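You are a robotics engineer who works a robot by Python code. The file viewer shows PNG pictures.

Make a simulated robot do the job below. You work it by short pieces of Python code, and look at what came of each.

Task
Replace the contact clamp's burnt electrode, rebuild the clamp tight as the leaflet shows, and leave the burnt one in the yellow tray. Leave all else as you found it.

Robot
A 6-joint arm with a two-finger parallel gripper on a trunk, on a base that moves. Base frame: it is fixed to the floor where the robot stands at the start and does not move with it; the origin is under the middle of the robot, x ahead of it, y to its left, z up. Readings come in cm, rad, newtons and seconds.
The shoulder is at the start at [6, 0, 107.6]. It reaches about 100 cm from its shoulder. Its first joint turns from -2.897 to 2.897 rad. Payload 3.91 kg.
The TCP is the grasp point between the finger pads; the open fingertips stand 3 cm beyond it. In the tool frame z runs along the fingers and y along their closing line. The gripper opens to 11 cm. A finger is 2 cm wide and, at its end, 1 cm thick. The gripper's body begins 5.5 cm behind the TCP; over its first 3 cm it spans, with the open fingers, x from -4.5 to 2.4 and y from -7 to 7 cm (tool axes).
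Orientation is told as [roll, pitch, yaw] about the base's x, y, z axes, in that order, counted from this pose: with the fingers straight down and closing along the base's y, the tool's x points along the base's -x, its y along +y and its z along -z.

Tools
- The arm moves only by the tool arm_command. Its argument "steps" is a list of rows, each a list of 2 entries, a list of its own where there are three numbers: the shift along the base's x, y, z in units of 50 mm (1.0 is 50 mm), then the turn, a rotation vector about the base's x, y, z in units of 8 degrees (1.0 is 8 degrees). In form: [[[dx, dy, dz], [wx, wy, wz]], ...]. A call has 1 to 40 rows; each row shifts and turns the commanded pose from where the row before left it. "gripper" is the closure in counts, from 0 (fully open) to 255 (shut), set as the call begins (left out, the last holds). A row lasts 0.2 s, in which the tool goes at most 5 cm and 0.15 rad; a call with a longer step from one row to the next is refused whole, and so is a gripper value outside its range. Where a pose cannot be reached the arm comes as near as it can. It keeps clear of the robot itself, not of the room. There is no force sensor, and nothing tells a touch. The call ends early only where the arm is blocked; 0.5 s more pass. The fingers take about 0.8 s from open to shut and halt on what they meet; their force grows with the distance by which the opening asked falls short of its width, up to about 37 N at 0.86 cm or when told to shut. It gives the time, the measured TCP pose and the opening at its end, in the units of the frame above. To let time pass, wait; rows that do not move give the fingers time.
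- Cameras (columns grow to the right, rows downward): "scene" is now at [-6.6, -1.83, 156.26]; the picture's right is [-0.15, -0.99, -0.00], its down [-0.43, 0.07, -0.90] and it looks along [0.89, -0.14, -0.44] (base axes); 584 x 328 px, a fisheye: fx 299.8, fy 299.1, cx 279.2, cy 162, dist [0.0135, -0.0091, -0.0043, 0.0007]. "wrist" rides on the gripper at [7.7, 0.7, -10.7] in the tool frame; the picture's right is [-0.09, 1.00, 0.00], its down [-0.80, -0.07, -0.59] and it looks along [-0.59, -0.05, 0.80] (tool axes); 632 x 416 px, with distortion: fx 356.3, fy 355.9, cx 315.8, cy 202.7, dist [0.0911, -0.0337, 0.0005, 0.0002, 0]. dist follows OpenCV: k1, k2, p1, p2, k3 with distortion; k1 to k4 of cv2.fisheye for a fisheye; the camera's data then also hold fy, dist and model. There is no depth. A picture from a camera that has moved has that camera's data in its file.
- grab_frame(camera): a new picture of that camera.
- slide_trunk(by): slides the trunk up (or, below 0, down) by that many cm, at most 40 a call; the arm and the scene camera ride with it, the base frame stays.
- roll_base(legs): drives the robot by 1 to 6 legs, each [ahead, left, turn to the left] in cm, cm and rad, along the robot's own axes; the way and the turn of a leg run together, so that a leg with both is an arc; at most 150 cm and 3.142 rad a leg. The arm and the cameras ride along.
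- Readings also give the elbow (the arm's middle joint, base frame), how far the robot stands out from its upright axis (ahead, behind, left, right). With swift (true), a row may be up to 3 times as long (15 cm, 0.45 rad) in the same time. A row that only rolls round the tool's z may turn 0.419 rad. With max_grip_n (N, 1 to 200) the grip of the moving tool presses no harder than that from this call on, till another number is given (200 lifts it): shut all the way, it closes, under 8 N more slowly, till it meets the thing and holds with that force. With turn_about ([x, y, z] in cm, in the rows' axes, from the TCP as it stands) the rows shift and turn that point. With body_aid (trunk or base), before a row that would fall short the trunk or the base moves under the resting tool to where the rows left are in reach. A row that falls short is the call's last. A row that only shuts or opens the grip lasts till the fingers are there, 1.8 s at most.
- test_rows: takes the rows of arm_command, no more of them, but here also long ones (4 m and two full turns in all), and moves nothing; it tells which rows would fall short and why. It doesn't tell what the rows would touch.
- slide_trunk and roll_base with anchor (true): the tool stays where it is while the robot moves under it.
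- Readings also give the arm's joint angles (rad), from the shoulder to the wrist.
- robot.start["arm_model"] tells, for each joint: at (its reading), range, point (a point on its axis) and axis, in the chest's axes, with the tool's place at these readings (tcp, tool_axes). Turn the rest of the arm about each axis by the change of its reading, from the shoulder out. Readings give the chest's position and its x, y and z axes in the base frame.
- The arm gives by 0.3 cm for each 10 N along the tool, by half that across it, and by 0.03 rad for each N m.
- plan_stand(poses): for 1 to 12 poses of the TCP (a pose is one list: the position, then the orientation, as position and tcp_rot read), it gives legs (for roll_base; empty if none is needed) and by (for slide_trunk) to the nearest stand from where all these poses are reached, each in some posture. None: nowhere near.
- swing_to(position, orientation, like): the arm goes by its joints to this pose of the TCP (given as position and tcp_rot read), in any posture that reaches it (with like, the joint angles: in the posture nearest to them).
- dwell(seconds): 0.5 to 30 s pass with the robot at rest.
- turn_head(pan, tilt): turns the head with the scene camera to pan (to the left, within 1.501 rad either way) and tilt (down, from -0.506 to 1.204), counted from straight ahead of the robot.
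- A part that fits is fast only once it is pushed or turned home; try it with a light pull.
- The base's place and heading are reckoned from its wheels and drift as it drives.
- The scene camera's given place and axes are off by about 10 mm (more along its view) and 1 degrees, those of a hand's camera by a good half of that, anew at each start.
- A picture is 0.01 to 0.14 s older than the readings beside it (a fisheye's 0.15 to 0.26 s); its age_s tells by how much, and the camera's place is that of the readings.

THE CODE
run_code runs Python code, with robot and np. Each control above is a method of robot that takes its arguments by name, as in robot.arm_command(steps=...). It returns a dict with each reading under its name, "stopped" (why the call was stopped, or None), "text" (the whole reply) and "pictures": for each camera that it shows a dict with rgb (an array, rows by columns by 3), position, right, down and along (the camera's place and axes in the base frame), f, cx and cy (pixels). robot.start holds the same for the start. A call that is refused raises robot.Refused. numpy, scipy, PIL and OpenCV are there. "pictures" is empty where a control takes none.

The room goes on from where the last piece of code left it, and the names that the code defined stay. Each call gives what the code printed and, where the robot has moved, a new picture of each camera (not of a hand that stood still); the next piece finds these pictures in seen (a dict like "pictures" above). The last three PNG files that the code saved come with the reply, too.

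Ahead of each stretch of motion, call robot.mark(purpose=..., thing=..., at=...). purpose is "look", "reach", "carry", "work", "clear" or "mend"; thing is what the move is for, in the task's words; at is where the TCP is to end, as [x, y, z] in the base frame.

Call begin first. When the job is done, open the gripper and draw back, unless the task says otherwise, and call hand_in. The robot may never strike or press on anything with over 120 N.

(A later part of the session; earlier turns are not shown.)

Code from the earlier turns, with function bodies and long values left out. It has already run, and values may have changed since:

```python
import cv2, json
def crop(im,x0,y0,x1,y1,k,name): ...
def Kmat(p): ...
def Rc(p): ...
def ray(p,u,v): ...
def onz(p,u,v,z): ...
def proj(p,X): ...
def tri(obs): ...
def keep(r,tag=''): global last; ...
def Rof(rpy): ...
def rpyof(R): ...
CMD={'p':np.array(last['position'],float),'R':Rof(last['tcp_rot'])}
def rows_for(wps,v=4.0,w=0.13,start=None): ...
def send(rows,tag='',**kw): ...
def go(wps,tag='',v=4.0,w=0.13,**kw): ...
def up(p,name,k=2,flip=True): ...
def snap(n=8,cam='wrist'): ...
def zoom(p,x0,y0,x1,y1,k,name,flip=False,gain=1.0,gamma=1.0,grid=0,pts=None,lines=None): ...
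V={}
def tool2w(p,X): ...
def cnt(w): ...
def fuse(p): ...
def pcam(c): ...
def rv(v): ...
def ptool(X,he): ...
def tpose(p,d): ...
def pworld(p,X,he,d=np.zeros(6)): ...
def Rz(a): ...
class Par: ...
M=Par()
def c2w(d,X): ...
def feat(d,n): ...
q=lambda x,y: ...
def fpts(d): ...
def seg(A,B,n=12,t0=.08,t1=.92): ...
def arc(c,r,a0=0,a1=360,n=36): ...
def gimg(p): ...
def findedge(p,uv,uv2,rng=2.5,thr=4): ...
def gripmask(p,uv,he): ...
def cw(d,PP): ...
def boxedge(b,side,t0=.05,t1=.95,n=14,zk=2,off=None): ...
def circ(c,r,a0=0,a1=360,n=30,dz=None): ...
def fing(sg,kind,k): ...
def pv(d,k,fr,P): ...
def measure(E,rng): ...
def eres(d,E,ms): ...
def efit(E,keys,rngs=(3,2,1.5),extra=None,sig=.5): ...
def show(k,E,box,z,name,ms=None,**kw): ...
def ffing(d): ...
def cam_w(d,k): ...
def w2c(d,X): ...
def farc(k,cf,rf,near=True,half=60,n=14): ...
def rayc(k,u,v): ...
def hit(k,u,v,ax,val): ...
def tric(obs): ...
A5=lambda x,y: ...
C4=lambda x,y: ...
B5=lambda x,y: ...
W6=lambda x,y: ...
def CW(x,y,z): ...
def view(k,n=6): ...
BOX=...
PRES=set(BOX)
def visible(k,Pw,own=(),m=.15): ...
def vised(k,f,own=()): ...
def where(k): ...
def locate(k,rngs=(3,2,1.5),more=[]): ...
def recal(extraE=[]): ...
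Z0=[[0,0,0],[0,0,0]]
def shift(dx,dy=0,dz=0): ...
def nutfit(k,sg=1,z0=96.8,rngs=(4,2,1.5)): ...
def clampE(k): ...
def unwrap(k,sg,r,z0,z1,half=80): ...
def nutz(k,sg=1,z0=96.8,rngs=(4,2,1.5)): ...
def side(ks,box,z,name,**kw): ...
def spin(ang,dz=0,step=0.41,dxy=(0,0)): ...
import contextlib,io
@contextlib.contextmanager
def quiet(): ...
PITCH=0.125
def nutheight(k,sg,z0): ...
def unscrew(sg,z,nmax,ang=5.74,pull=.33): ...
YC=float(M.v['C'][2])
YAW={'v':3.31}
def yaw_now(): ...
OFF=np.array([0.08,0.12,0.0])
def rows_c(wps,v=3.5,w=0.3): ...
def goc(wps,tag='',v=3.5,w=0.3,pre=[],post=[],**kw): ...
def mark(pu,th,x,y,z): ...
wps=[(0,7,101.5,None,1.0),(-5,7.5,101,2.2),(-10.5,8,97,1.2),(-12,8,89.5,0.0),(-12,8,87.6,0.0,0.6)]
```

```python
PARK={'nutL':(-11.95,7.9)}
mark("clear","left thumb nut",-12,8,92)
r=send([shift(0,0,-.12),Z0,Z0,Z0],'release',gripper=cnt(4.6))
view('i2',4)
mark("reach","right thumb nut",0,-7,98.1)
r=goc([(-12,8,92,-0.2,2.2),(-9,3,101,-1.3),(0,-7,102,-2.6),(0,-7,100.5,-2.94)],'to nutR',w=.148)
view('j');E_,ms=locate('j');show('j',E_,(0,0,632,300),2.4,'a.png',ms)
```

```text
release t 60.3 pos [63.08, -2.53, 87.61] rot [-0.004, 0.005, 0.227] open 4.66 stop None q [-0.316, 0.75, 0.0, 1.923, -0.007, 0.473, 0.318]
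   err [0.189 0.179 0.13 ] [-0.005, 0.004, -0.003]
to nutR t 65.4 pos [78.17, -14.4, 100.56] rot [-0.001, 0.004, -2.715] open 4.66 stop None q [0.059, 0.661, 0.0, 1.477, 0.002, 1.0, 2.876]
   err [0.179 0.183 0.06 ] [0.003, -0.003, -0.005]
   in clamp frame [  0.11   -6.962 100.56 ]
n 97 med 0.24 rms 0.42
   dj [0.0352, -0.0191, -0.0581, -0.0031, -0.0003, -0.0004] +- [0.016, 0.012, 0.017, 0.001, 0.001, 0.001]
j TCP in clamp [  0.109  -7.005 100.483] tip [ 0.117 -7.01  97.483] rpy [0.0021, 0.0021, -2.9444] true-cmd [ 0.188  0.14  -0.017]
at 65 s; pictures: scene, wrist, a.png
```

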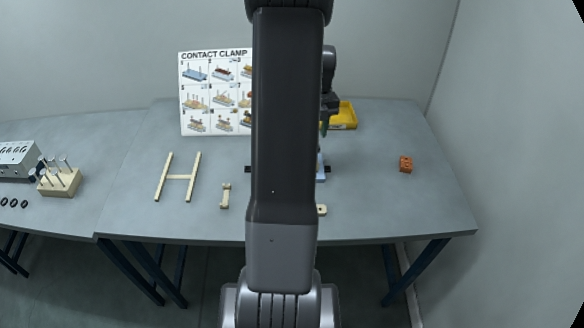

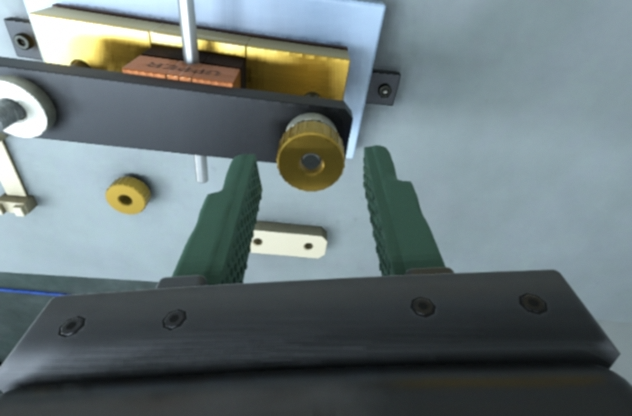

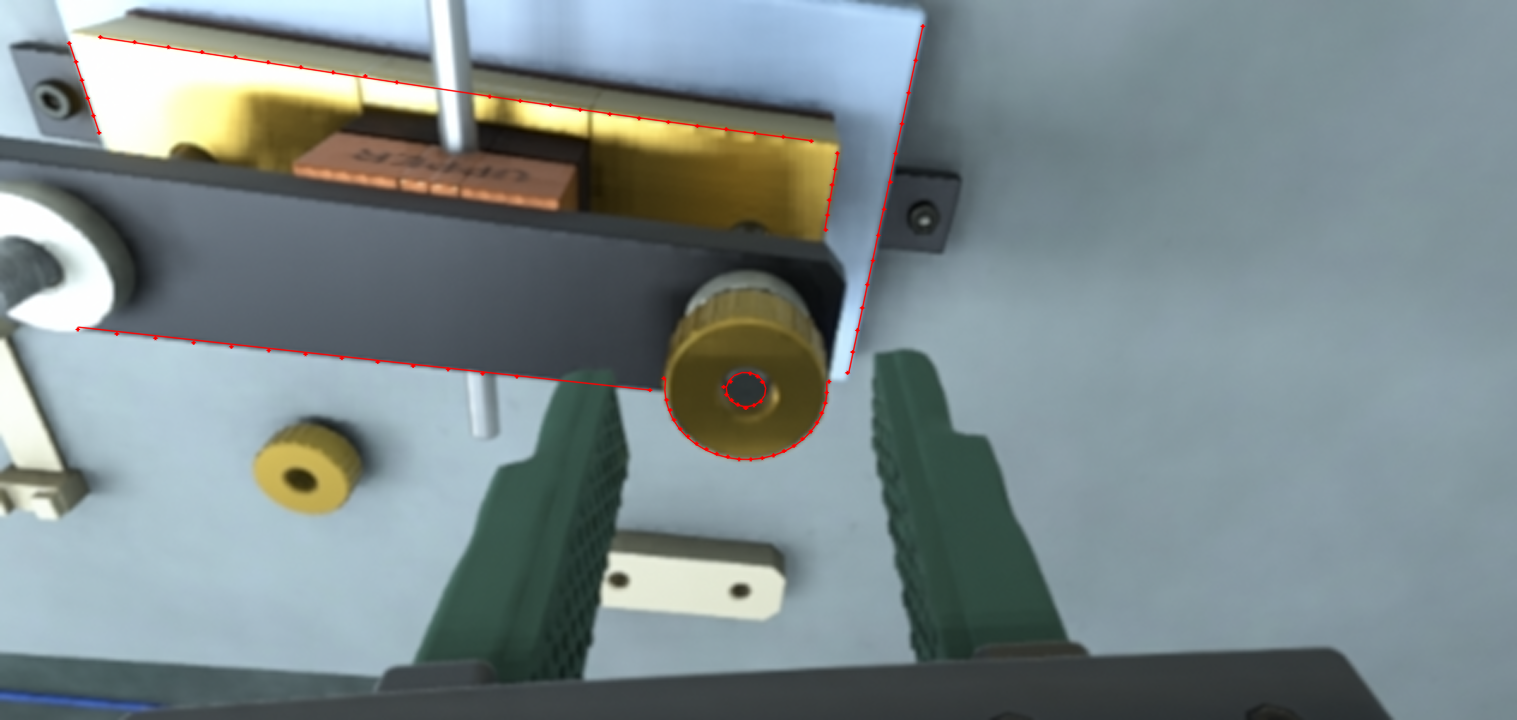

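```python
OFF=np.array([0.15,0.13,0.0])
r=goc([(0,-7,98.05,None,1.0)],'nutR in')
mark("work","right thumb nut",0,-7,98.9)
r=send([Z0]+spin(5.74,0.2),'fwd',gripper=255)
YAW['v']+=5.74
PRES.discard('nutR');BOX['nutRx']=([-1.6,-8.6,94],[1.6,-5.4,97]);PRES.add('nutRx')
BOX['bushL']=([-1.4,5.6,93.9],[1.4,8.4,94.75]);BOX['bushR']=([-1.4,-8.4,93.9],[1.4,-5.6,94.75]);PRES|={'bushL','bushR'}
PITCH=0.15
z=nutheight('h',-1,96.86);print(z);where('h')
zR=unscrew(-1,z,4)
where('h');side(['h'],(260,100,365,235),7,'b.png',gamma=.8)
```

```text
nutR in t 66.3 pos [78.22, -14.43, 98.02] rot [0.002, 0.0, -2.711] open 4.66 stop None q [0.059, 0.698, 0.0, 1.499, 0.002, 0.941, 2.875]
   err [ 0.299  0.163 -0.03 ] [-0.002, -0.001, -0.001]
   in clamp frame [ 0.152 -7.002 98.02 ]
fwd t 70.4 pos [78.22, -14.35, 98.25] rot [-0.002, -0.001, 3.029] open 3.02 stop None q [0.059, 0.696, 0.0, 1.494, 0.0, 0.951, -2.866]
   err [ 0.299  0.243 -0.   ] [0.002, 0.001, -0.001]
96.86047506718577
h TCP in clamp [ 0.113 -7.048 98.217] tip [ 0.103 -7.045 95.217] rpy [0.0002, -0.0037, 2.799] true-cmd [ 0.271  0.109 -0.033]
back t 74.3 pos [78.16, -14.5, 98.07] rot [-0.004, 0.0, -2.717] open 4.45 stop None q [0.061, 0.7, 0.0, 1.494, 0.003, 0.949, 2.878]
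   err [ 0.239  0.093 -0.09 ] [0.004, 0.002, -0.007]
fwd t 77.9 pos [78.24, -14.53, 98.09] rot [-0.002, 0.003, 3.028] open 3.03 stop None q [0.059, 0.693, 0.0, 1.501, 0.002, 0.942, -2.866]
   err [ 0.319  0.063 -0.538] [0.002, -0.003, -0.002]
  nut top 97.011 rise 0.151
back t 81.8 pos [78.08, -14.5, 98.22] rot [-0.004, 0.005, -2.715] open 4.47 stop None q [0.061, 0.695, 0.0, 1.499, 0.005, 0.944, 2.875]
   err [ 0.159  0.093 -0.091] [0.006, -0.003, -0.005]
fwd t 85.7 pos [78.06, -14.42, 98.23] rot [-0.003, 0.002, 3.028] open 3.04 stop None q [0.061, 0.693, 0.0, 1.497, 0.005, 0.948, -2.869]
   err [ 0.139  0.173 -0.548] [0.003, -0.002, -0.002]
  nut top 97.141 rise 0.13
back t 89.6 pos [78.02, -14.4, 98.24] rot [-0.001, -0.002, -2.714] open 4.46 stop None q [0.059, 0.695, 0.0, 1.497, 0.0, 0.949, 2.876]
   err [ 0.099  0.193 -0.201] [0.0, 0.002, -0.004]
fwd t 93.8 pos [78.03, -14.35, 98.48] rot [-0.003, -0.006, 3.026] open 3.02 stop None q [0.061, 0.691, 0.0, 1.496, 0.003, 0.956, -2.864]
   err [ 0.109  0.243 -0.428] [0.004, 0.006, -0.004]
  nut top 97.289 rise 0.148
back t 97.5 pos [78.08, -14.45, 98.4] rot [-0.006, 0.003, -2.717] open 4.45 stop None q [0.063, 0.691, 0.0, 1.496, 0.007, 0.951, 2.873]
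   err [ 0.159  0.143 -0.189] [0.007, -0.0, -0.007]
fwd t 101.5 pos [78.04, -14.49, 98.79] rot [-0.006, 0.002, 3.026] open 3.03 stop None q [0.061, 0.686, 0.0, 1.494, 0.003, 0.958, -2.864]
   err [ 0.119  0.103 -0.266] [0.006, -0.003, -0.004]
  nut top 97.524 rise 0.235
h TCP in clamp [ 0.029 -7.049 98.778] tip [ 0.036 -7.04  95.778] rpy [-0.0036, 0.0012, 2.7948] true-cmd [ 0.19   0.089 -0.278]
at 101 s; pictures: scene, wrist, b.png
```

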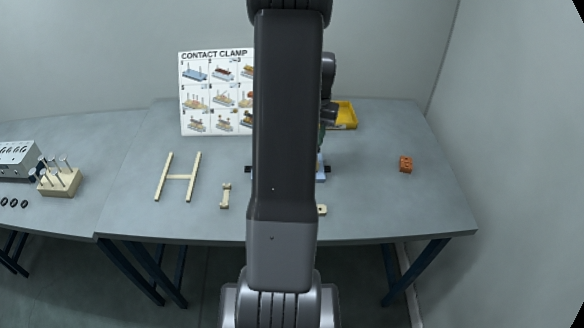

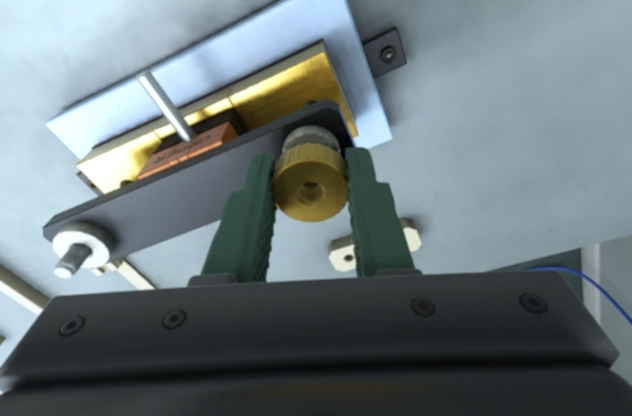

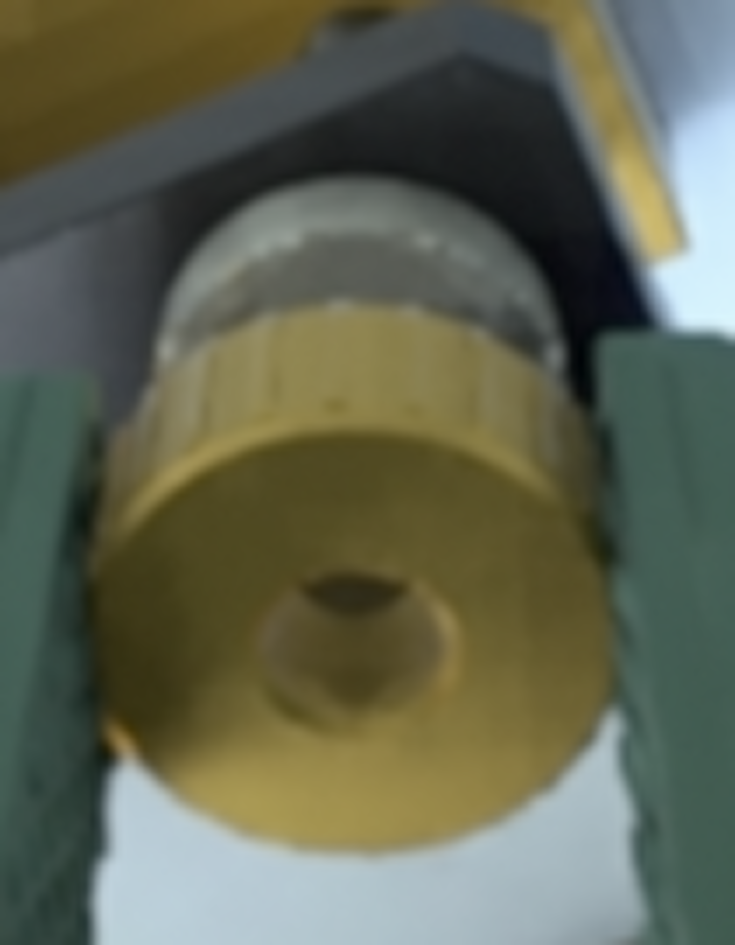

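```python
mark("carry","right thumb nut",-11,-17,87.5)
r=send([shift(0,0,.3),shift(0,0,.3)],'lift')
assert r['position'][2]-CMD['p'][2]>-0.5
r=goc([(0,-7,101.6,None,1.2),(-4,-11,101.3,1.9),(-9.5,-16,97,1.0),(-11,-17,89.5,0.0),(-11,-17,87.5,0.0,0.6)],'nutR down',w=.148)
PRES.discard('nutRx')
view('i');up(V['i'],'a.png',flip=False)
```

```text
lift t 102.4 pos [78.18, -14.42, 99.47] rot [-0.004, -0.003, 3.024] open 3.03 stop None q [0.061, 0.677, 0.0, 1.485, 0.005, 0.977, -2.864]
   err [ 0.259  0.173 -0.186] [0.004, 0.003, -0.006]
nutR down t 108.3 pos [69.68, -26.8, 87.52] rot [-0.003, 0.005, 0.228] open 3.03 stop None q [0.318, 0.808, 0.0, 1.761, -0.01, 0.576, -0.312]
   err [0.193 0.035 0.02 ] [-0.004, 0.004, -0.002]
   in clamp frame [-10.98  -17.103  87.52 ]
at 108 s; pictures: scene, wrist, a.png
```

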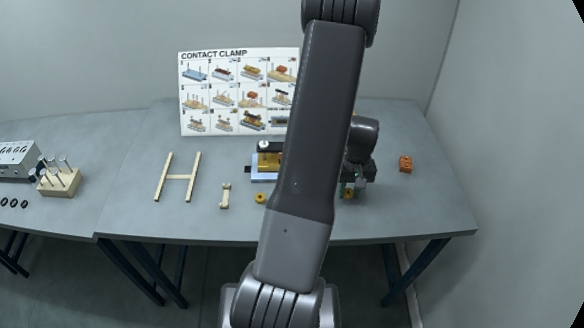

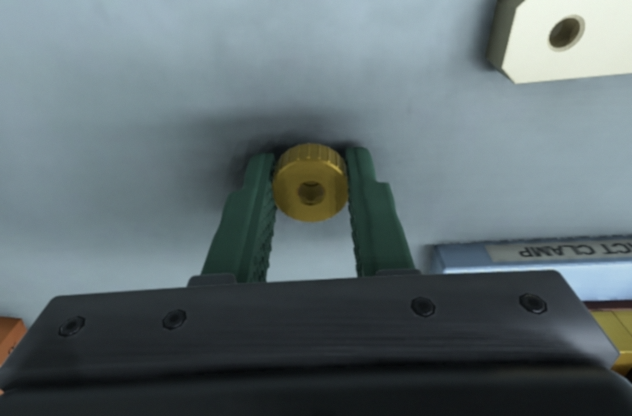

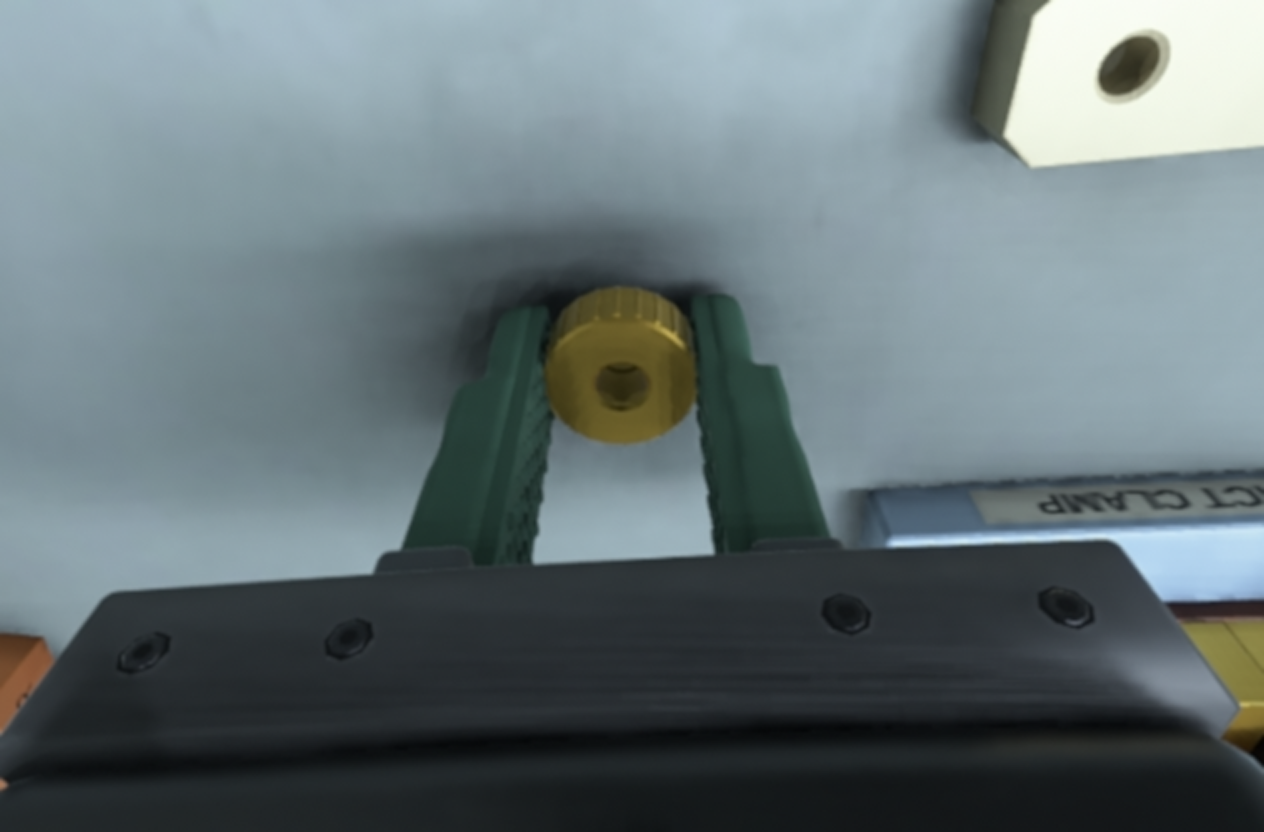

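```python
PARK['nutR']=(-11,-17.05)
mark("clear","right thumb nut",-11,-17,92)
r=send([Z0],'release',gripper=cnt(4.6))
mark("reach","right bushing",0,-7,97.1)
r=goc([(-11,-17,92,0,2.2),(-8,-13,100.5,0),(-1,-7.5,101.5,0),(0,-7,100.3,0,1.5)],'to bushR',w=.148)
view('k');E_,ms=locate('k');show('k',E_,(200,0,632,300),3.5,'a.png',ms)
zoom(V['k'],265,95,360,200,10,'b.png',gamma=.9)
```

```text
release t 108.8 pos [69.67, -26.76, 87.54] rot [-0.003, 0.005, 0.228] open 4.64 stop None q [0.316, 0.806, 0.0, 1.761, -0.01, 0.578, -0.312]
   err [0.183 0.075 0.04 ] [-0.004, 0.004, -0.002]
to bushR t 111.4 pos [78.21, -14.61, 100.25] rot [-0.003, 0.007, 0.229] open 4.64 stop None q [0.059, 0.668, 0.0, 1.477, -0.005, 1.002, -0.061]
   err [ 0.289 -0.017 -0.05 ] [-0.005, 0.006, -0.001]
   in clamp frame [  0.102  -7.175 100.25 ]
n 74 med 0.14 rms 0.27
   dk [-0.0233, 0.0564, -0.0712, -0.0019, 0.0001, -0.0011] +- [0.017, 0.012, 0.018, 0.001, 0.001, 0.001]
k TCP in clamp [  0.079  -7.116 100.145] tip [ 0.055 -7.133 97.145] rpy [-0.0058, 0.0078, -0.0024] true-cmd [ 0.253  0.035 -0.155]
at 111 s; pictures: scene, wrist, a.png, b.png
```

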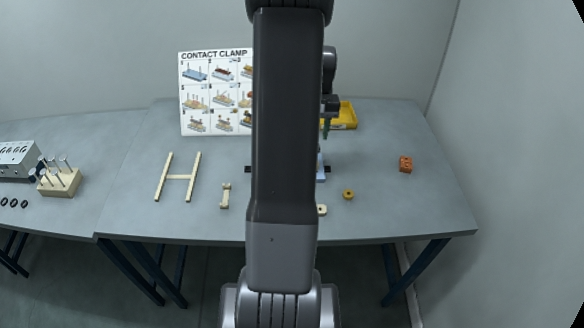

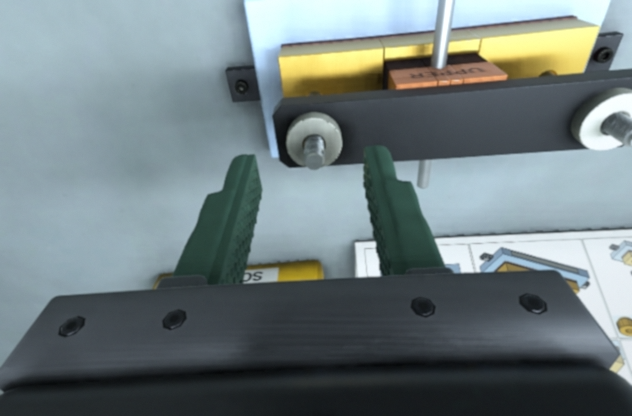

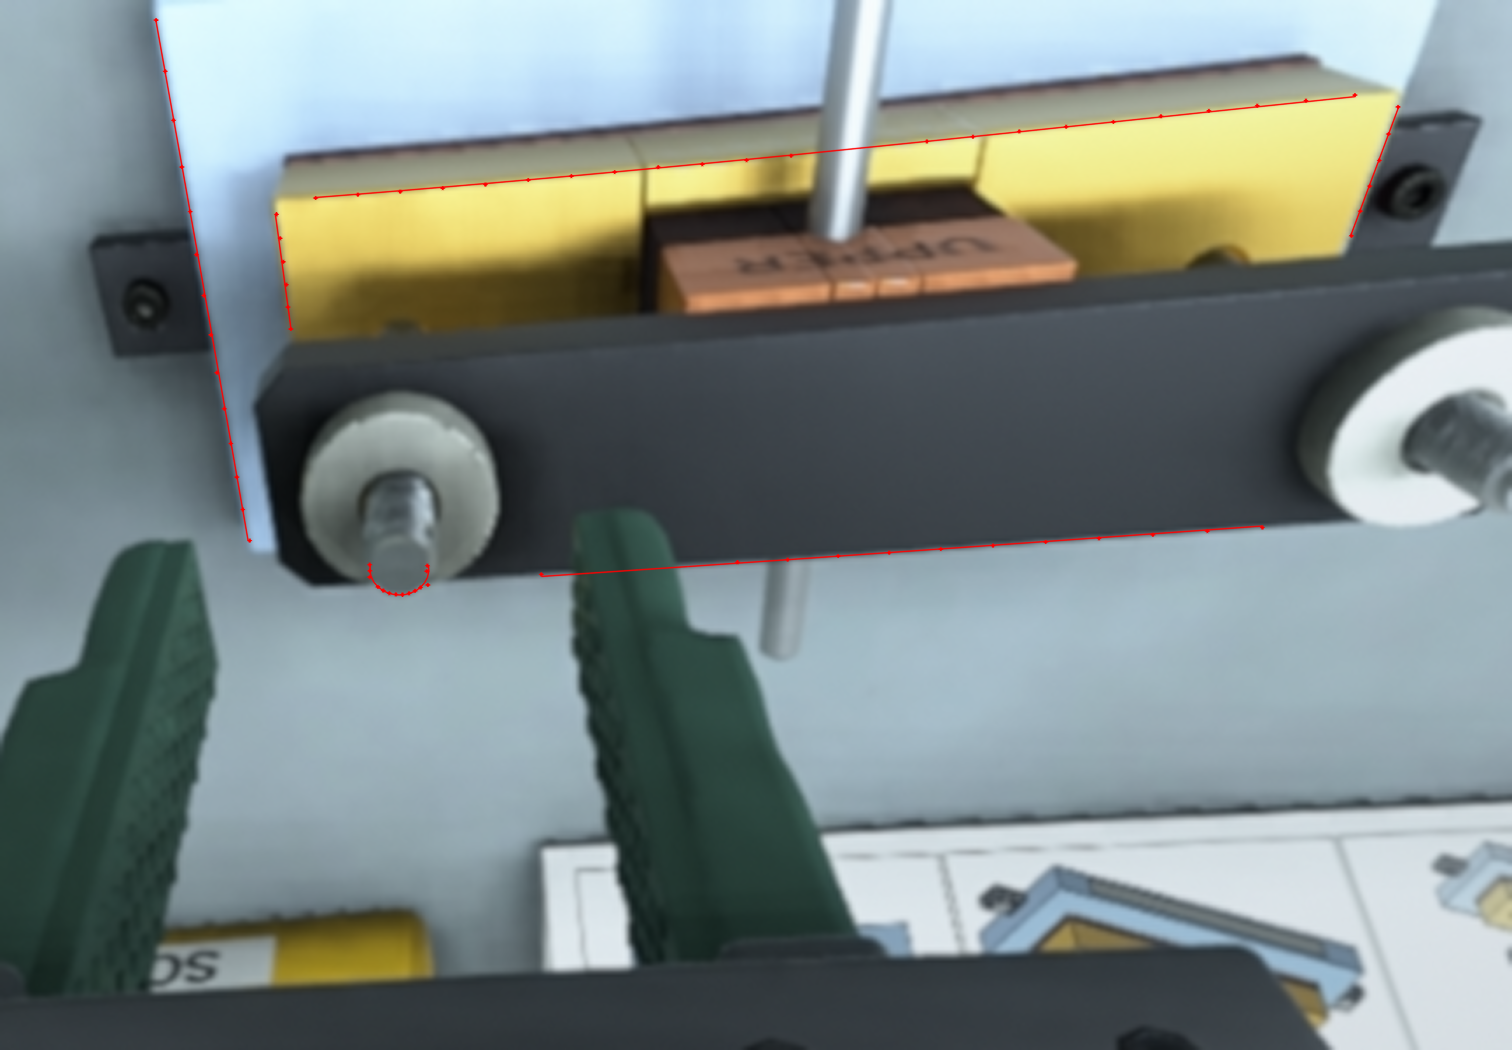

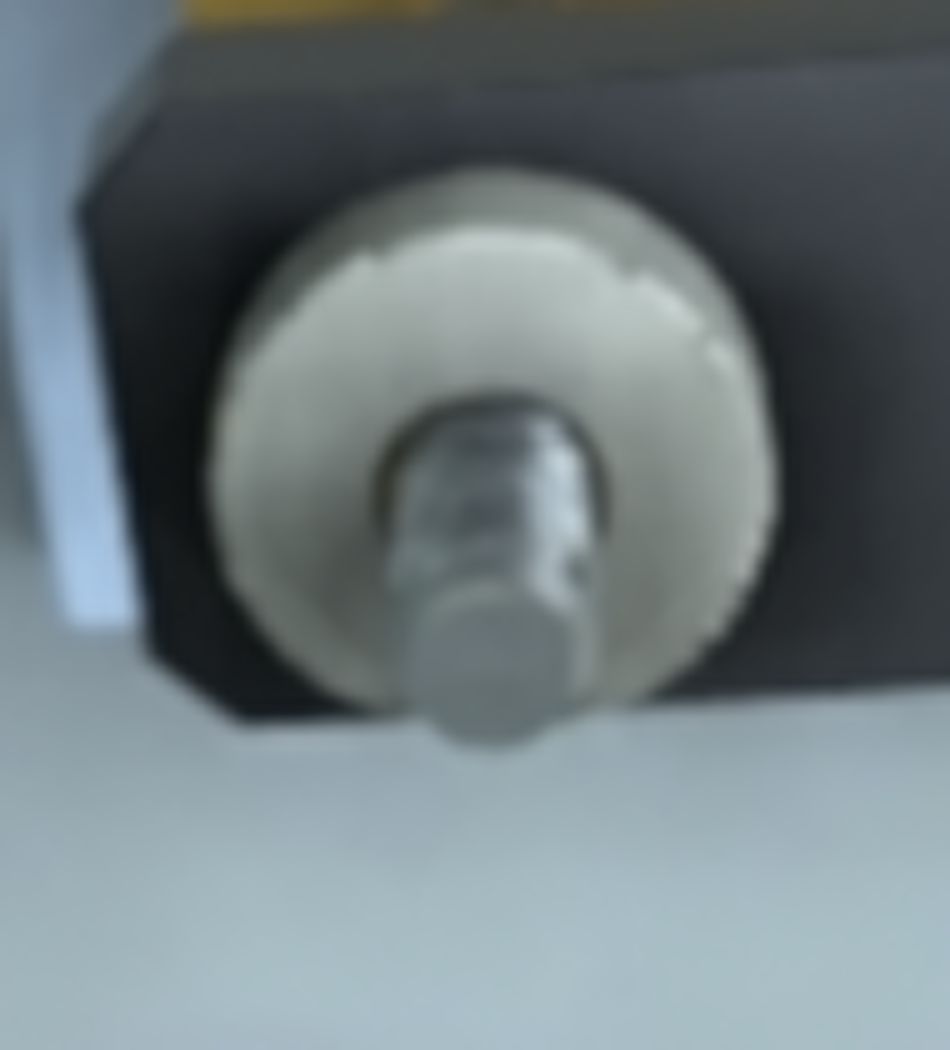

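```python
M.add('bt',[0,-7,94.7],[.05,.05,1]);M.add('rb',1.4);M.add('rbore',.56);M.add('zb',93.95)
Eb_=[('k','w',farc('k',lambda d:d['bt'],lambda d:d['rb'],True,50,14)),('k','w',farc('k',lambda d:d['bt'],lambda d:d['rb'],True,50,14)),
 ('k','w',lambda d:cw(d,arc(d['bt'],float(d['rb']),35,90,8))),('k','w',lambda d:cw(d,arc(d['bt'],float(d['rb']),-90,-35,8))),
 ('k','w',farc('k',lambda d:d['bt'],lambda d:d['rbore'],True,90,14)),('k','w',farc('k',lambda d:np.array([d['bt'][0],d['bt'][1],d['zb']]),lambda d:d['rb'],True,60,14))]
ms=efit(Eb_,['bt','rb','rbore','zb'])
show('k',Eb_,(265,95,360,200),10,'b.png',ms)
B10=lambda x,y:(265+x/10-.45,95+y/10-.45)
for n,xy in dict(c1=(242,725),c2=(143,655),c3=(82,205),c4=(165,105)).items(): print(n,hit('k',*B10(*xy),2,93.96))
```

```text
n 63 med 0.14 rms 0.29
   bt [-0.0006, -7.0097, 94.7782] +- [0.05, 0.008, 0.099]
   rb 1.417 +- 0.01
   rbore 0.5994 +- 0.012
   zb 94.0739 +- 0.106
c1 [ 1.703 -8.549 93.96 ]
c2 [ 1.224 -9.035 93.96 ]
c3 [-1.349 -8.978 93.96 ]
c4 [-1.83  -8.491 93.96 ]
at 111 s; pictures: b.png
```

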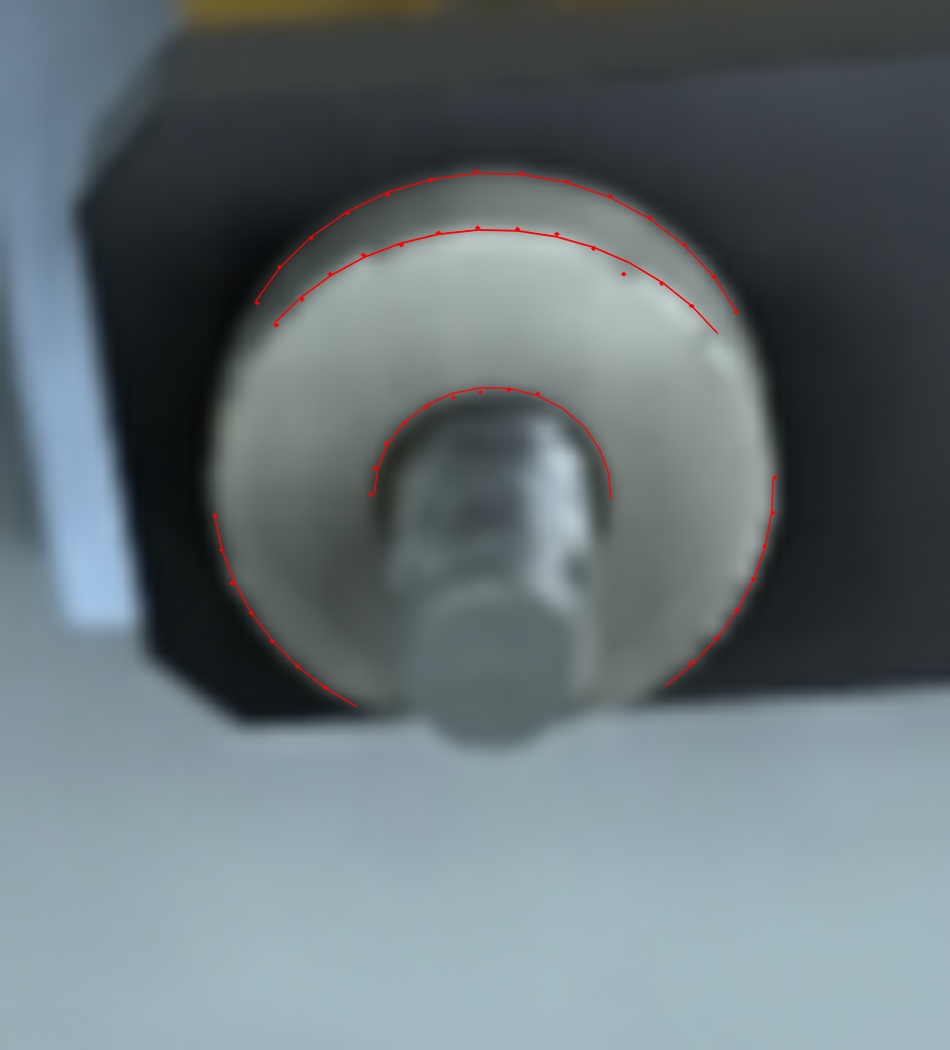

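```python
def cshift(dx,dy,dz,n=1,dyaw=0):
    v=Rz(YC)@[dx,dy,dz];return [[list(v/n/5),[0,0,dyaw/n/np.radians(8)]] for i in range(n)]
def tilt_row(k,frac=1.0):
    t,R=tpose(V[k],M.v['d'+k]);z=R[:,2];ax=np.cross(z,[0,0,-1]);return ax*frac
r=send(cshift(-.06,.13,-1.2)+cshift(0,0,-1.95,3),'bushR in',gripper=cnt(4.2))
view('l',4);locate('l')
```

```text
bushR in t 112.7 pos [78.11, -14.25, 97.14] rot [-0.003, 0.001, 0.227] open 4.13 stop None q [0.056, 0.714, 0.0, 1.506, -0.005, 0.92, -0.056]
   err [ 0.277  0.23  -0.01 ] [-0.003, 0.0, -0.003]
n 64 med 0.21 rms 0.41
   dl [-0.0477, -0.0388, 0.0137, -0.0011, 0.001, 0.0002] +- [0.015, 0.008, 0.018, 0.001, 0.002, 0.001]
l TCP in clamp [ 0.005 -6.892 97.092] tip [ 0.001 -6.903 94.092] rpy [-0.0037, 0.0015, -0.0033] true-cmd [ 0.219  0.123 -0.058]
at 113 s; pictures: scene, wrist
```

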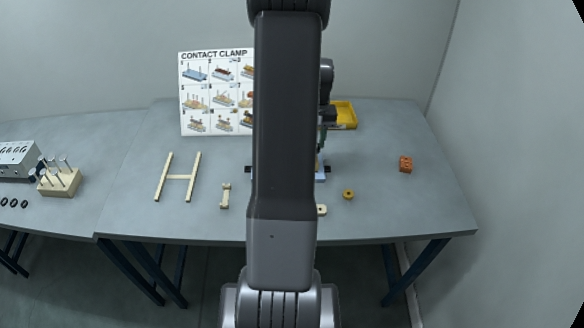

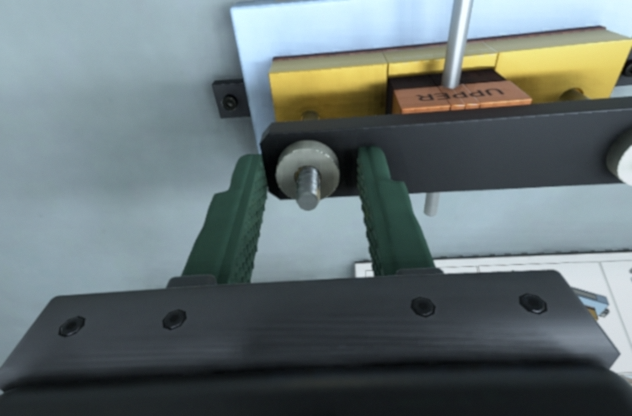

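```python
r=send(cshift(0,-.08,0),'centre')
r=send([Z0],'grip',gripper=255,max_grip_n=20)
view('m',4);locate('m')
mark("carry","right bushing",-17.5,-17,88.3)
r=send(cshift(0,0,1.5,3)+cshift(0,0,3.3,3),'lift')
PRES.discard('bushR')
view('n',8);locate('n')
side(['m','n'],(260,70,365,225),6,'b.png',gamma=.8)
```

```text
centre t 113.1 pos [78.03, -14.4, 97.1] rot [-0.002, -0.001, 0.225] open 4.17 stop None q [0.058, 0.712, 0.0, 1.51, -0.002, 0.916, -0.059]
   err [ 0.179  0.158 -0.05 ] [-0.002, -0.001, -0.005]
grip t 114.4 pos [78.12, -14.4, 96.98] rot [0.004, 0.001, 0.226] open 2.71 stop None q [0.061, 0.714, 0.0, 1.506, 0.003, 0.922, -0.066]
   err [ 0.269  0.158 -0.17 ] [0.004, 0.002, -0.004]
n 69 med 0.2 rms 0.37
   dm [-0.0533, -0.0401, 0.0297, -0.0011, 0.0008, 0.0004] +- [0.015, 0.008, 0.017, 0.001, 0.001, 0.001]
m TCP in clamp [-0.084 -7.051 97.024] tip [-0.089 -7.041 94.024] rpy [0.0033, 0.0017, -0.0042] true-cmd [ 0.15   0.027 -0.126]
lift t 116.1 pos [77.93, -14.53, 101.81] rot [0.004, 0.003, 0.226] open 2.7 stop None q [0.063, 0.639, 0.0, 1.47, 0.003, 1.033, -0.066]
   err [ 0.079  0.028 -0.14 ] [0.003, 0.004, -0.004]
n 79 med 0.16 rms 0.35
   dn [0.0, 0.0463, 0.0147, -0.0009, -0.0018, 0.0] +- [0.017, 0.017, 0.013, 0.001, 0.001, 0.001]
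n TCP in clamp [ -0.183  -7.064 101.779] tip [-0.184 -7.056 98.779] rpy [0.0025, 0.0004, -0.0041] true-cmd [ 0.057 -0.009 -0.171]
at 116 s; pictures: scene, wrist, b.png
```

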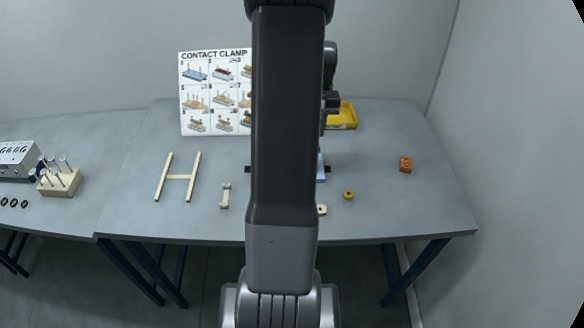

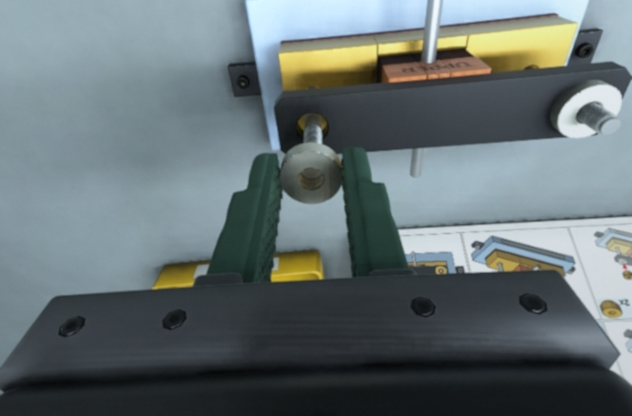

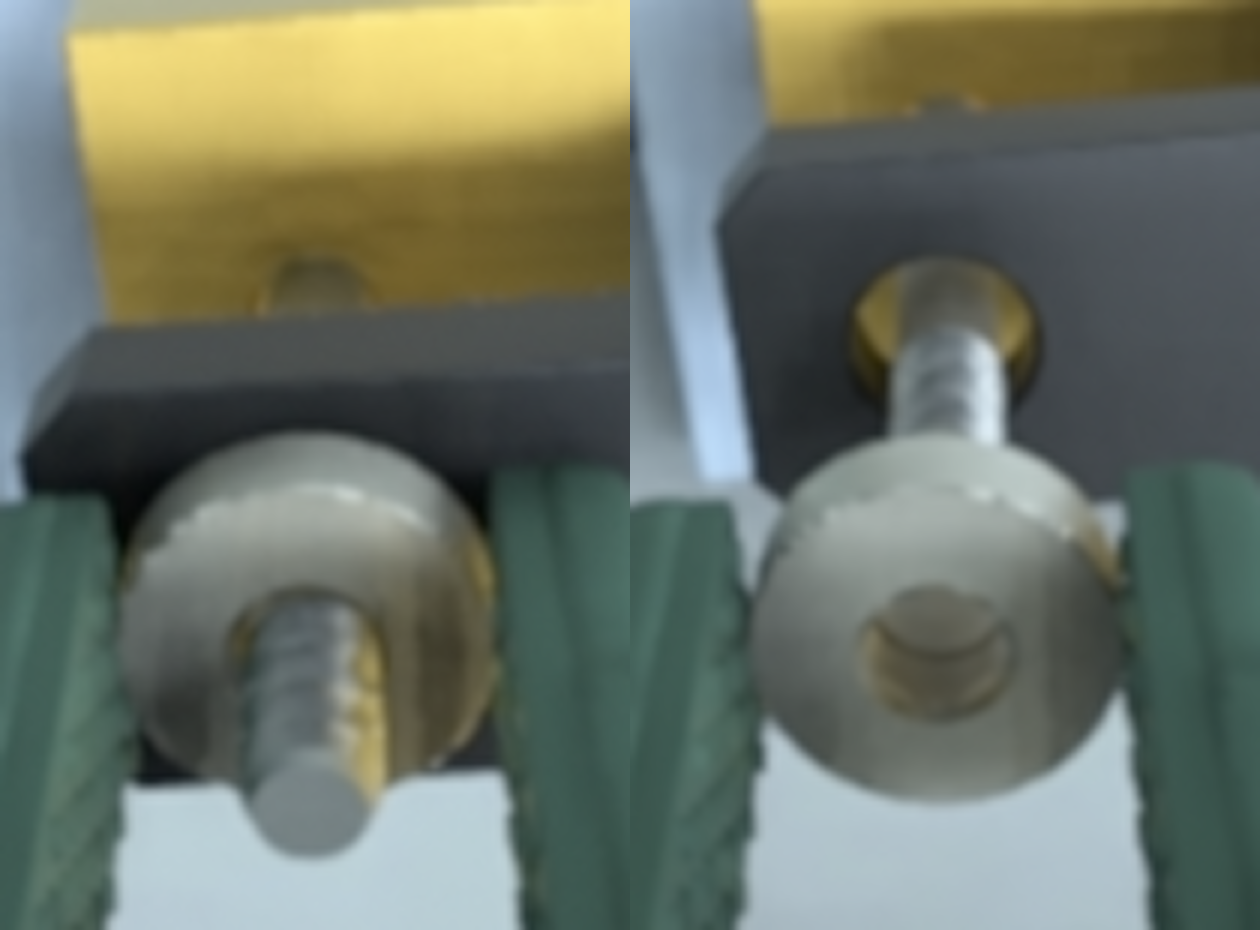

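```python
OFF=np.array([0.17,0.1,0.0])
r=goc([(-6,-11,102,0),(-15.5,-16.5,96,0),(-17.5,-17,90,0,3),(-17.5,-17,88.3,0,0.45)],'bushR down',w=.148)
view('i');side(['n','i'],(260,100,365,225),6,'b.png',gamma=.8)
print(V['i']['pf']-CMD['p'])
```

```text
bushR down t 119.6 pos [63.33, -28.19, 88.13] rot [-0.002, 0.0, 0.226] open 2.7 stop None q [0.372, 0.731, 0.0, 1.936, -0.005, 0.473, -0.37]
   err [ 0.192  0.095 -0.17 ] [-0.002, -0.0, -0.004]
   in clamp frame [-17.48 -17.01  88.13]
[ 0.142  0.051 -0.146]
at 120 s; pictures: scene, wrist, b.png
```

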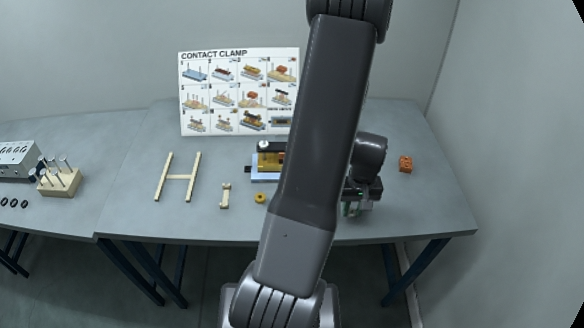

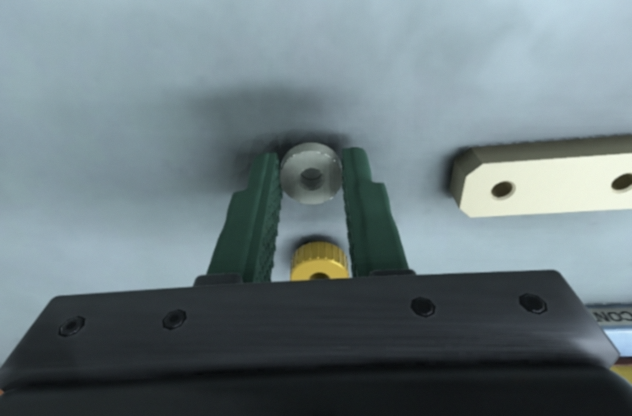

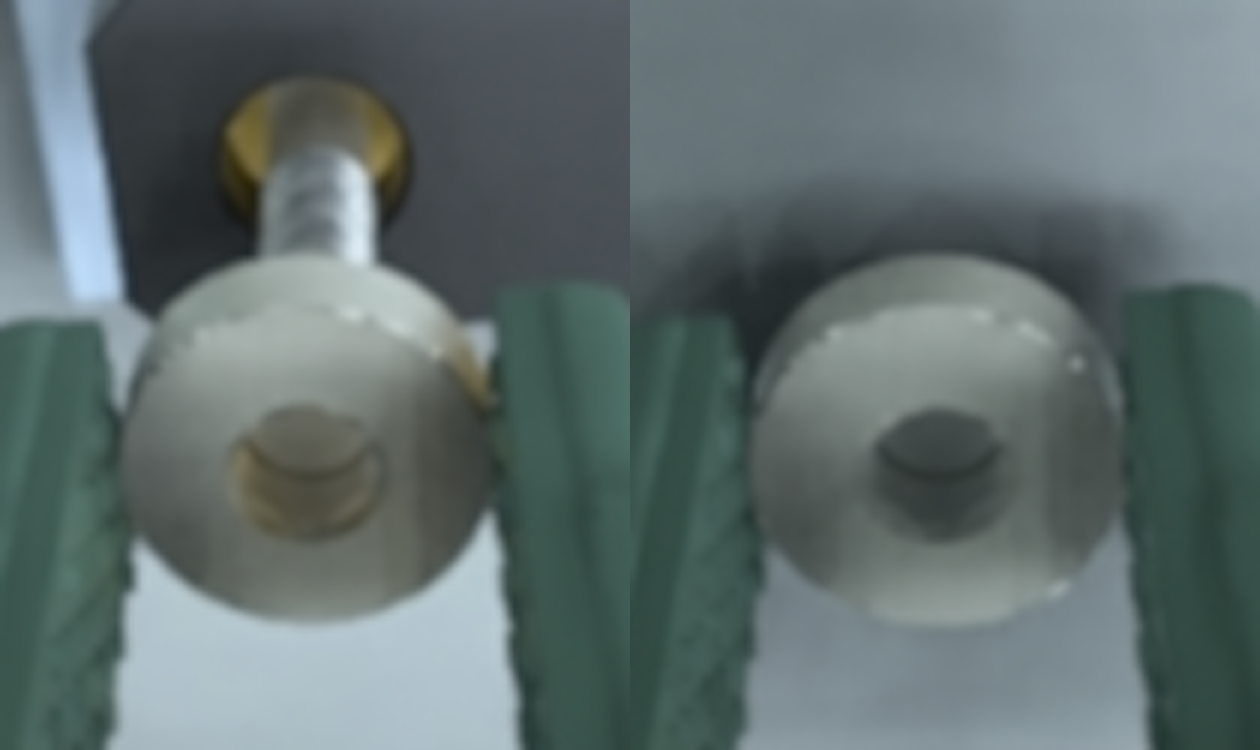

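```python
r=send(cshift(0,0,-.3),'lower')
view('i2');print(V['i2']['pf']-CMD['p'],V['i2']['pf']-V['i']['pf'])
def flow(k1,k2,box):
    x0,y0,x1,y1=box;a=V[k1]['f32'][y0:y1,x0:x1].mean(2).astype(np.float32);b=V[k2]['f32'][y0:y1,x0:x1].mean(2).astype(np.float32)
    w=np.eye(2,3,dtype=np.float32);cc,w=cv2.findTransformECC(a,b,w,cv2.MOTION_TRANSLATION,(3,100,1e-6),None,1);return np.round(w[:,2],2),round(cc,3)
print(flow('i','i2',(485,175,520,205)),flow('i','i2',(285,135,340,210)),flow('i','i2',(285,232,350,272)))
```

```text
lower t 120.0 pos [63.31, -28.16, 88.11] rot [-0.003, 0.0, 0.227] open 2.7 stop None q [0.37, 0.733, 0.0, 1.937, -0.009, 0.471, -0.365]
   err [0.172 0.125 0.11 ] [-0.003, -0.001, -0.003]
[0.178 0.106 0.164] [0.036 0.055 0.009]
(array([-0.63,  0.77], dtype=float32), 0.999) (array([0.05, 0.2 ], dtype=float32), 0.991) (array([-0.31,  0.26], dtype=float32), 0.962)
at 120 s; pictures: scene, wrist
```

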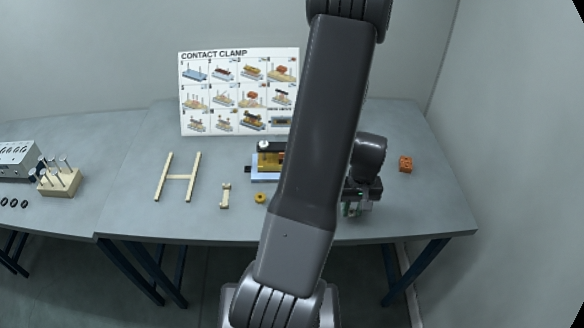

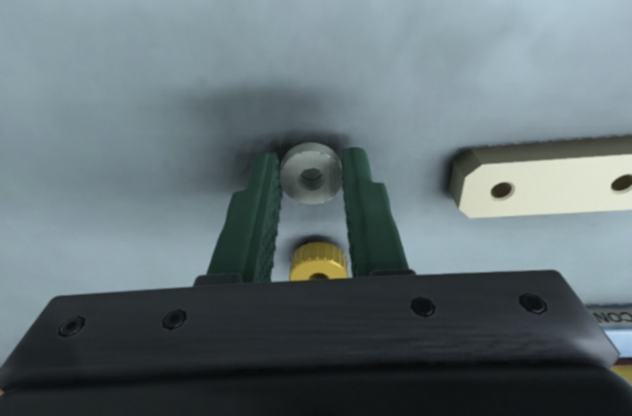

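```python
PARK['bushR']=(-17.47,-16.98)
mark("clear","right bushing",-17.5,-17,92)
r=send([Z0],'release',gripper=cnt(4.2))
view('i3',4)
mark("reach","left bushing",0,7,97.1)
OFF=np.array([0.12,0.12,0.0])
r=goc([(-17.5,-17,92,0,2.2),(-12,-7,101,0),(-1,6,102,0),(0,7,100.3,0,1.5)],'to bushL',w=.148)
view('o');E_,ms=locate('o');side(['i2','i3'],(260,100,365,225),6,'b.png',gamma=.8)
```

```text
release t 120.8 pos [63.16, -28.08, 87.79] rot [-0.003, 0.002, 0.227] open 4.22 stop None q [0.368, 0.742, 0.0, 1.936, -0.009, 0.464, -0.363]
   err [ 0.022  0.205 -0.21 ] [-0.003, 0.001, -0.003]
to bushL t 124.7 pos [74.8, -0.93, 100.22] rot [-0.003, 0.002, 0.227] open 4.22 stop None q [-0.222, 0.649, 0.0, 1.51, -0.003, 0.984, 0.223]
   err [ 0.037  0.02  -0.08 ] [-0.003, 0.001, -0.003]
   in clamp frame [ -0.104   6.922 100.22 ]
n 85 med 0.16 rms 0.3
   do [-0.065, 0.0528, -0.0379, -0.0007, 0.0007, 0.0016] +- [0.017, 0.014, 0.019, 0.001, 0.001, 0.001]
o TCP in clamp [ -0.095   6.971 100.184] tip [-0.104  6.959 97.184] rpy [-0.0041, 0.0027, -0.0018] true-cmd [ 0.034  0.07  -0.116]
at 125 s; pictures: scene, wrist, b.png
```

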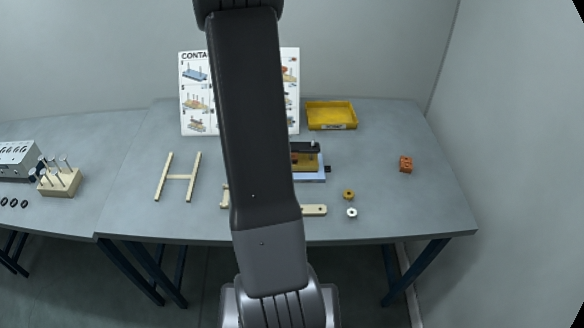

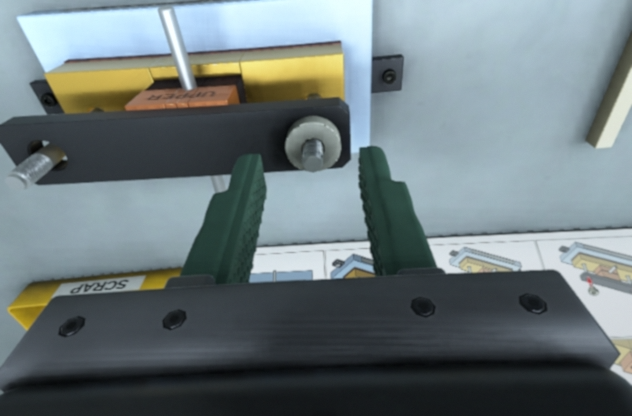

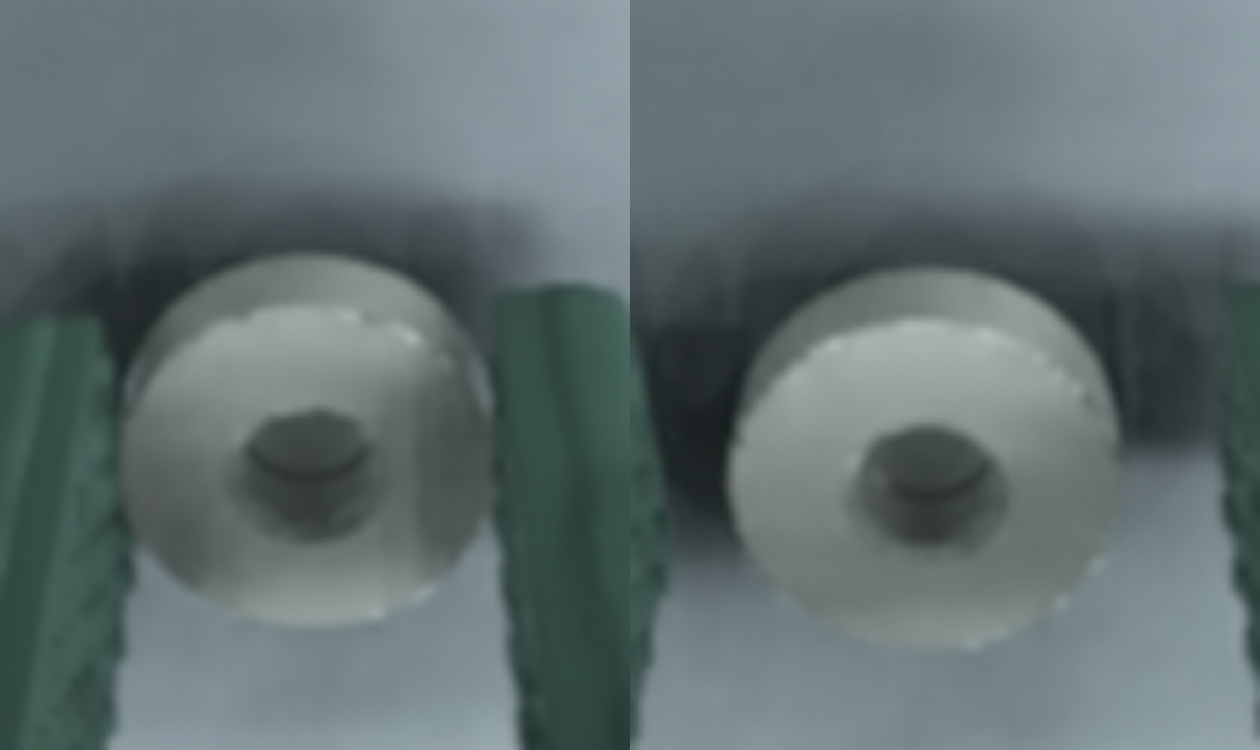

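```python
r=send(cshift(.04,0,-1.2)+cshift(0,0,-2.0,3),'bushL in')
view('l',4);locate('l')
t,R=tpose(V['l'],M.v['dl']);tip=w2c(M.v,t+R@[0,0,3])[0]
assert abs(tip[0])<.2 and abs(tip[1]-7)<.15 and 93.97<tip[2]<94.25
r=send([Z0],'grip',gripper=255,max_grip_n=20)
view('m',4);locate('m')
mark("carry","left bushing",-18.5,8,88.1)
r=send(cshift(0,0,1.5,3)+cshift(0,0,3.1,3),'lift')
PRES.discard('bushL')
view('n2',8);locate('n2')
side(['m','n2'],(260,70,365,225),6,'b.png',gamma=.8)
```

```text
bushL in t 125.9 pos [75.0, -0.71, 96.98] rot [-0.006, 0.001, 0.226] open 4.19 stop None q [-0.223, 0.705, 0.0, 1.525, -0.005, 0.911, 0.223]
   err [ 0.198  0.231 -0.12 ] [-0.006, -0.0, -0.004]
n 77 med 0.21 rms 0.45
   dl [-0.0445, -0.0328, 0.0403, 0.0002, 0.0011, 0.0022] +- [0.014, 0.009, 0.017, 0.001, 0.001, 0.001]
l TCP in clamp [ 0.143  7.033 97.022] tip [ 0.137  7.019 94.022] rpy [-0.0046, 0.002, -0.0022] true-cmd [ 0.212  0.175 -0.078]
grip t 127.5 pos [75.01, -0.71, 96.95] rot [0.0, 0.001, 0.228] open 2.72 stop None q [-0.22, 0.707, 0.0, 1.522, 0.002, 0.916, 0.216]
   err [ 0.208  0.231 -0.15 ] [-0.0, 0.001, -0.002]
n 82 med 0.22 rms 0.45
   dm [-0.0023, -0.0092, 0.0452, 0.0003, 0.0021, 0.001] +- [0.014, 0.008, 0.016, 0.001, 0.001, 0.001]
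m TCP in clamp [ 0.145  7.036 96.999] tip [ 0.132  7.037 93.999] rpy [0.0005, 0.0045, -0.0017] true-cmd [ 0.214  0.179 -0.101]
lift t 129.0 pos [75.15, -0.64, 101.7] rot [0.0, 0.001, 0.228] open 2.72 stop None q [-0.222, 0.635, 0.0, 1.484, 0.0, 1.026, 0.218]
   err [0.348 0.301 0.   ] [-0.0, 0.001, -0.002]
n 74 med 0.2 rms 0.3
   dn2 [-0.1193, -0.0607, -0.0065, -0.0007, 0.0012, -0.0004] +- [0.02, 0.016, 0.016, 0.001, 0.001, 0.001]
n2 TCP in clamp [  0.179   7.047 101.653] tip [ 0.172  7.046 98.653] rpy [-0.0002, 0.0023, -0.0029] true-cmd [ 0.245  0.197 -0.047]
at 129 s; pictures: scene, wrist, b.png
```

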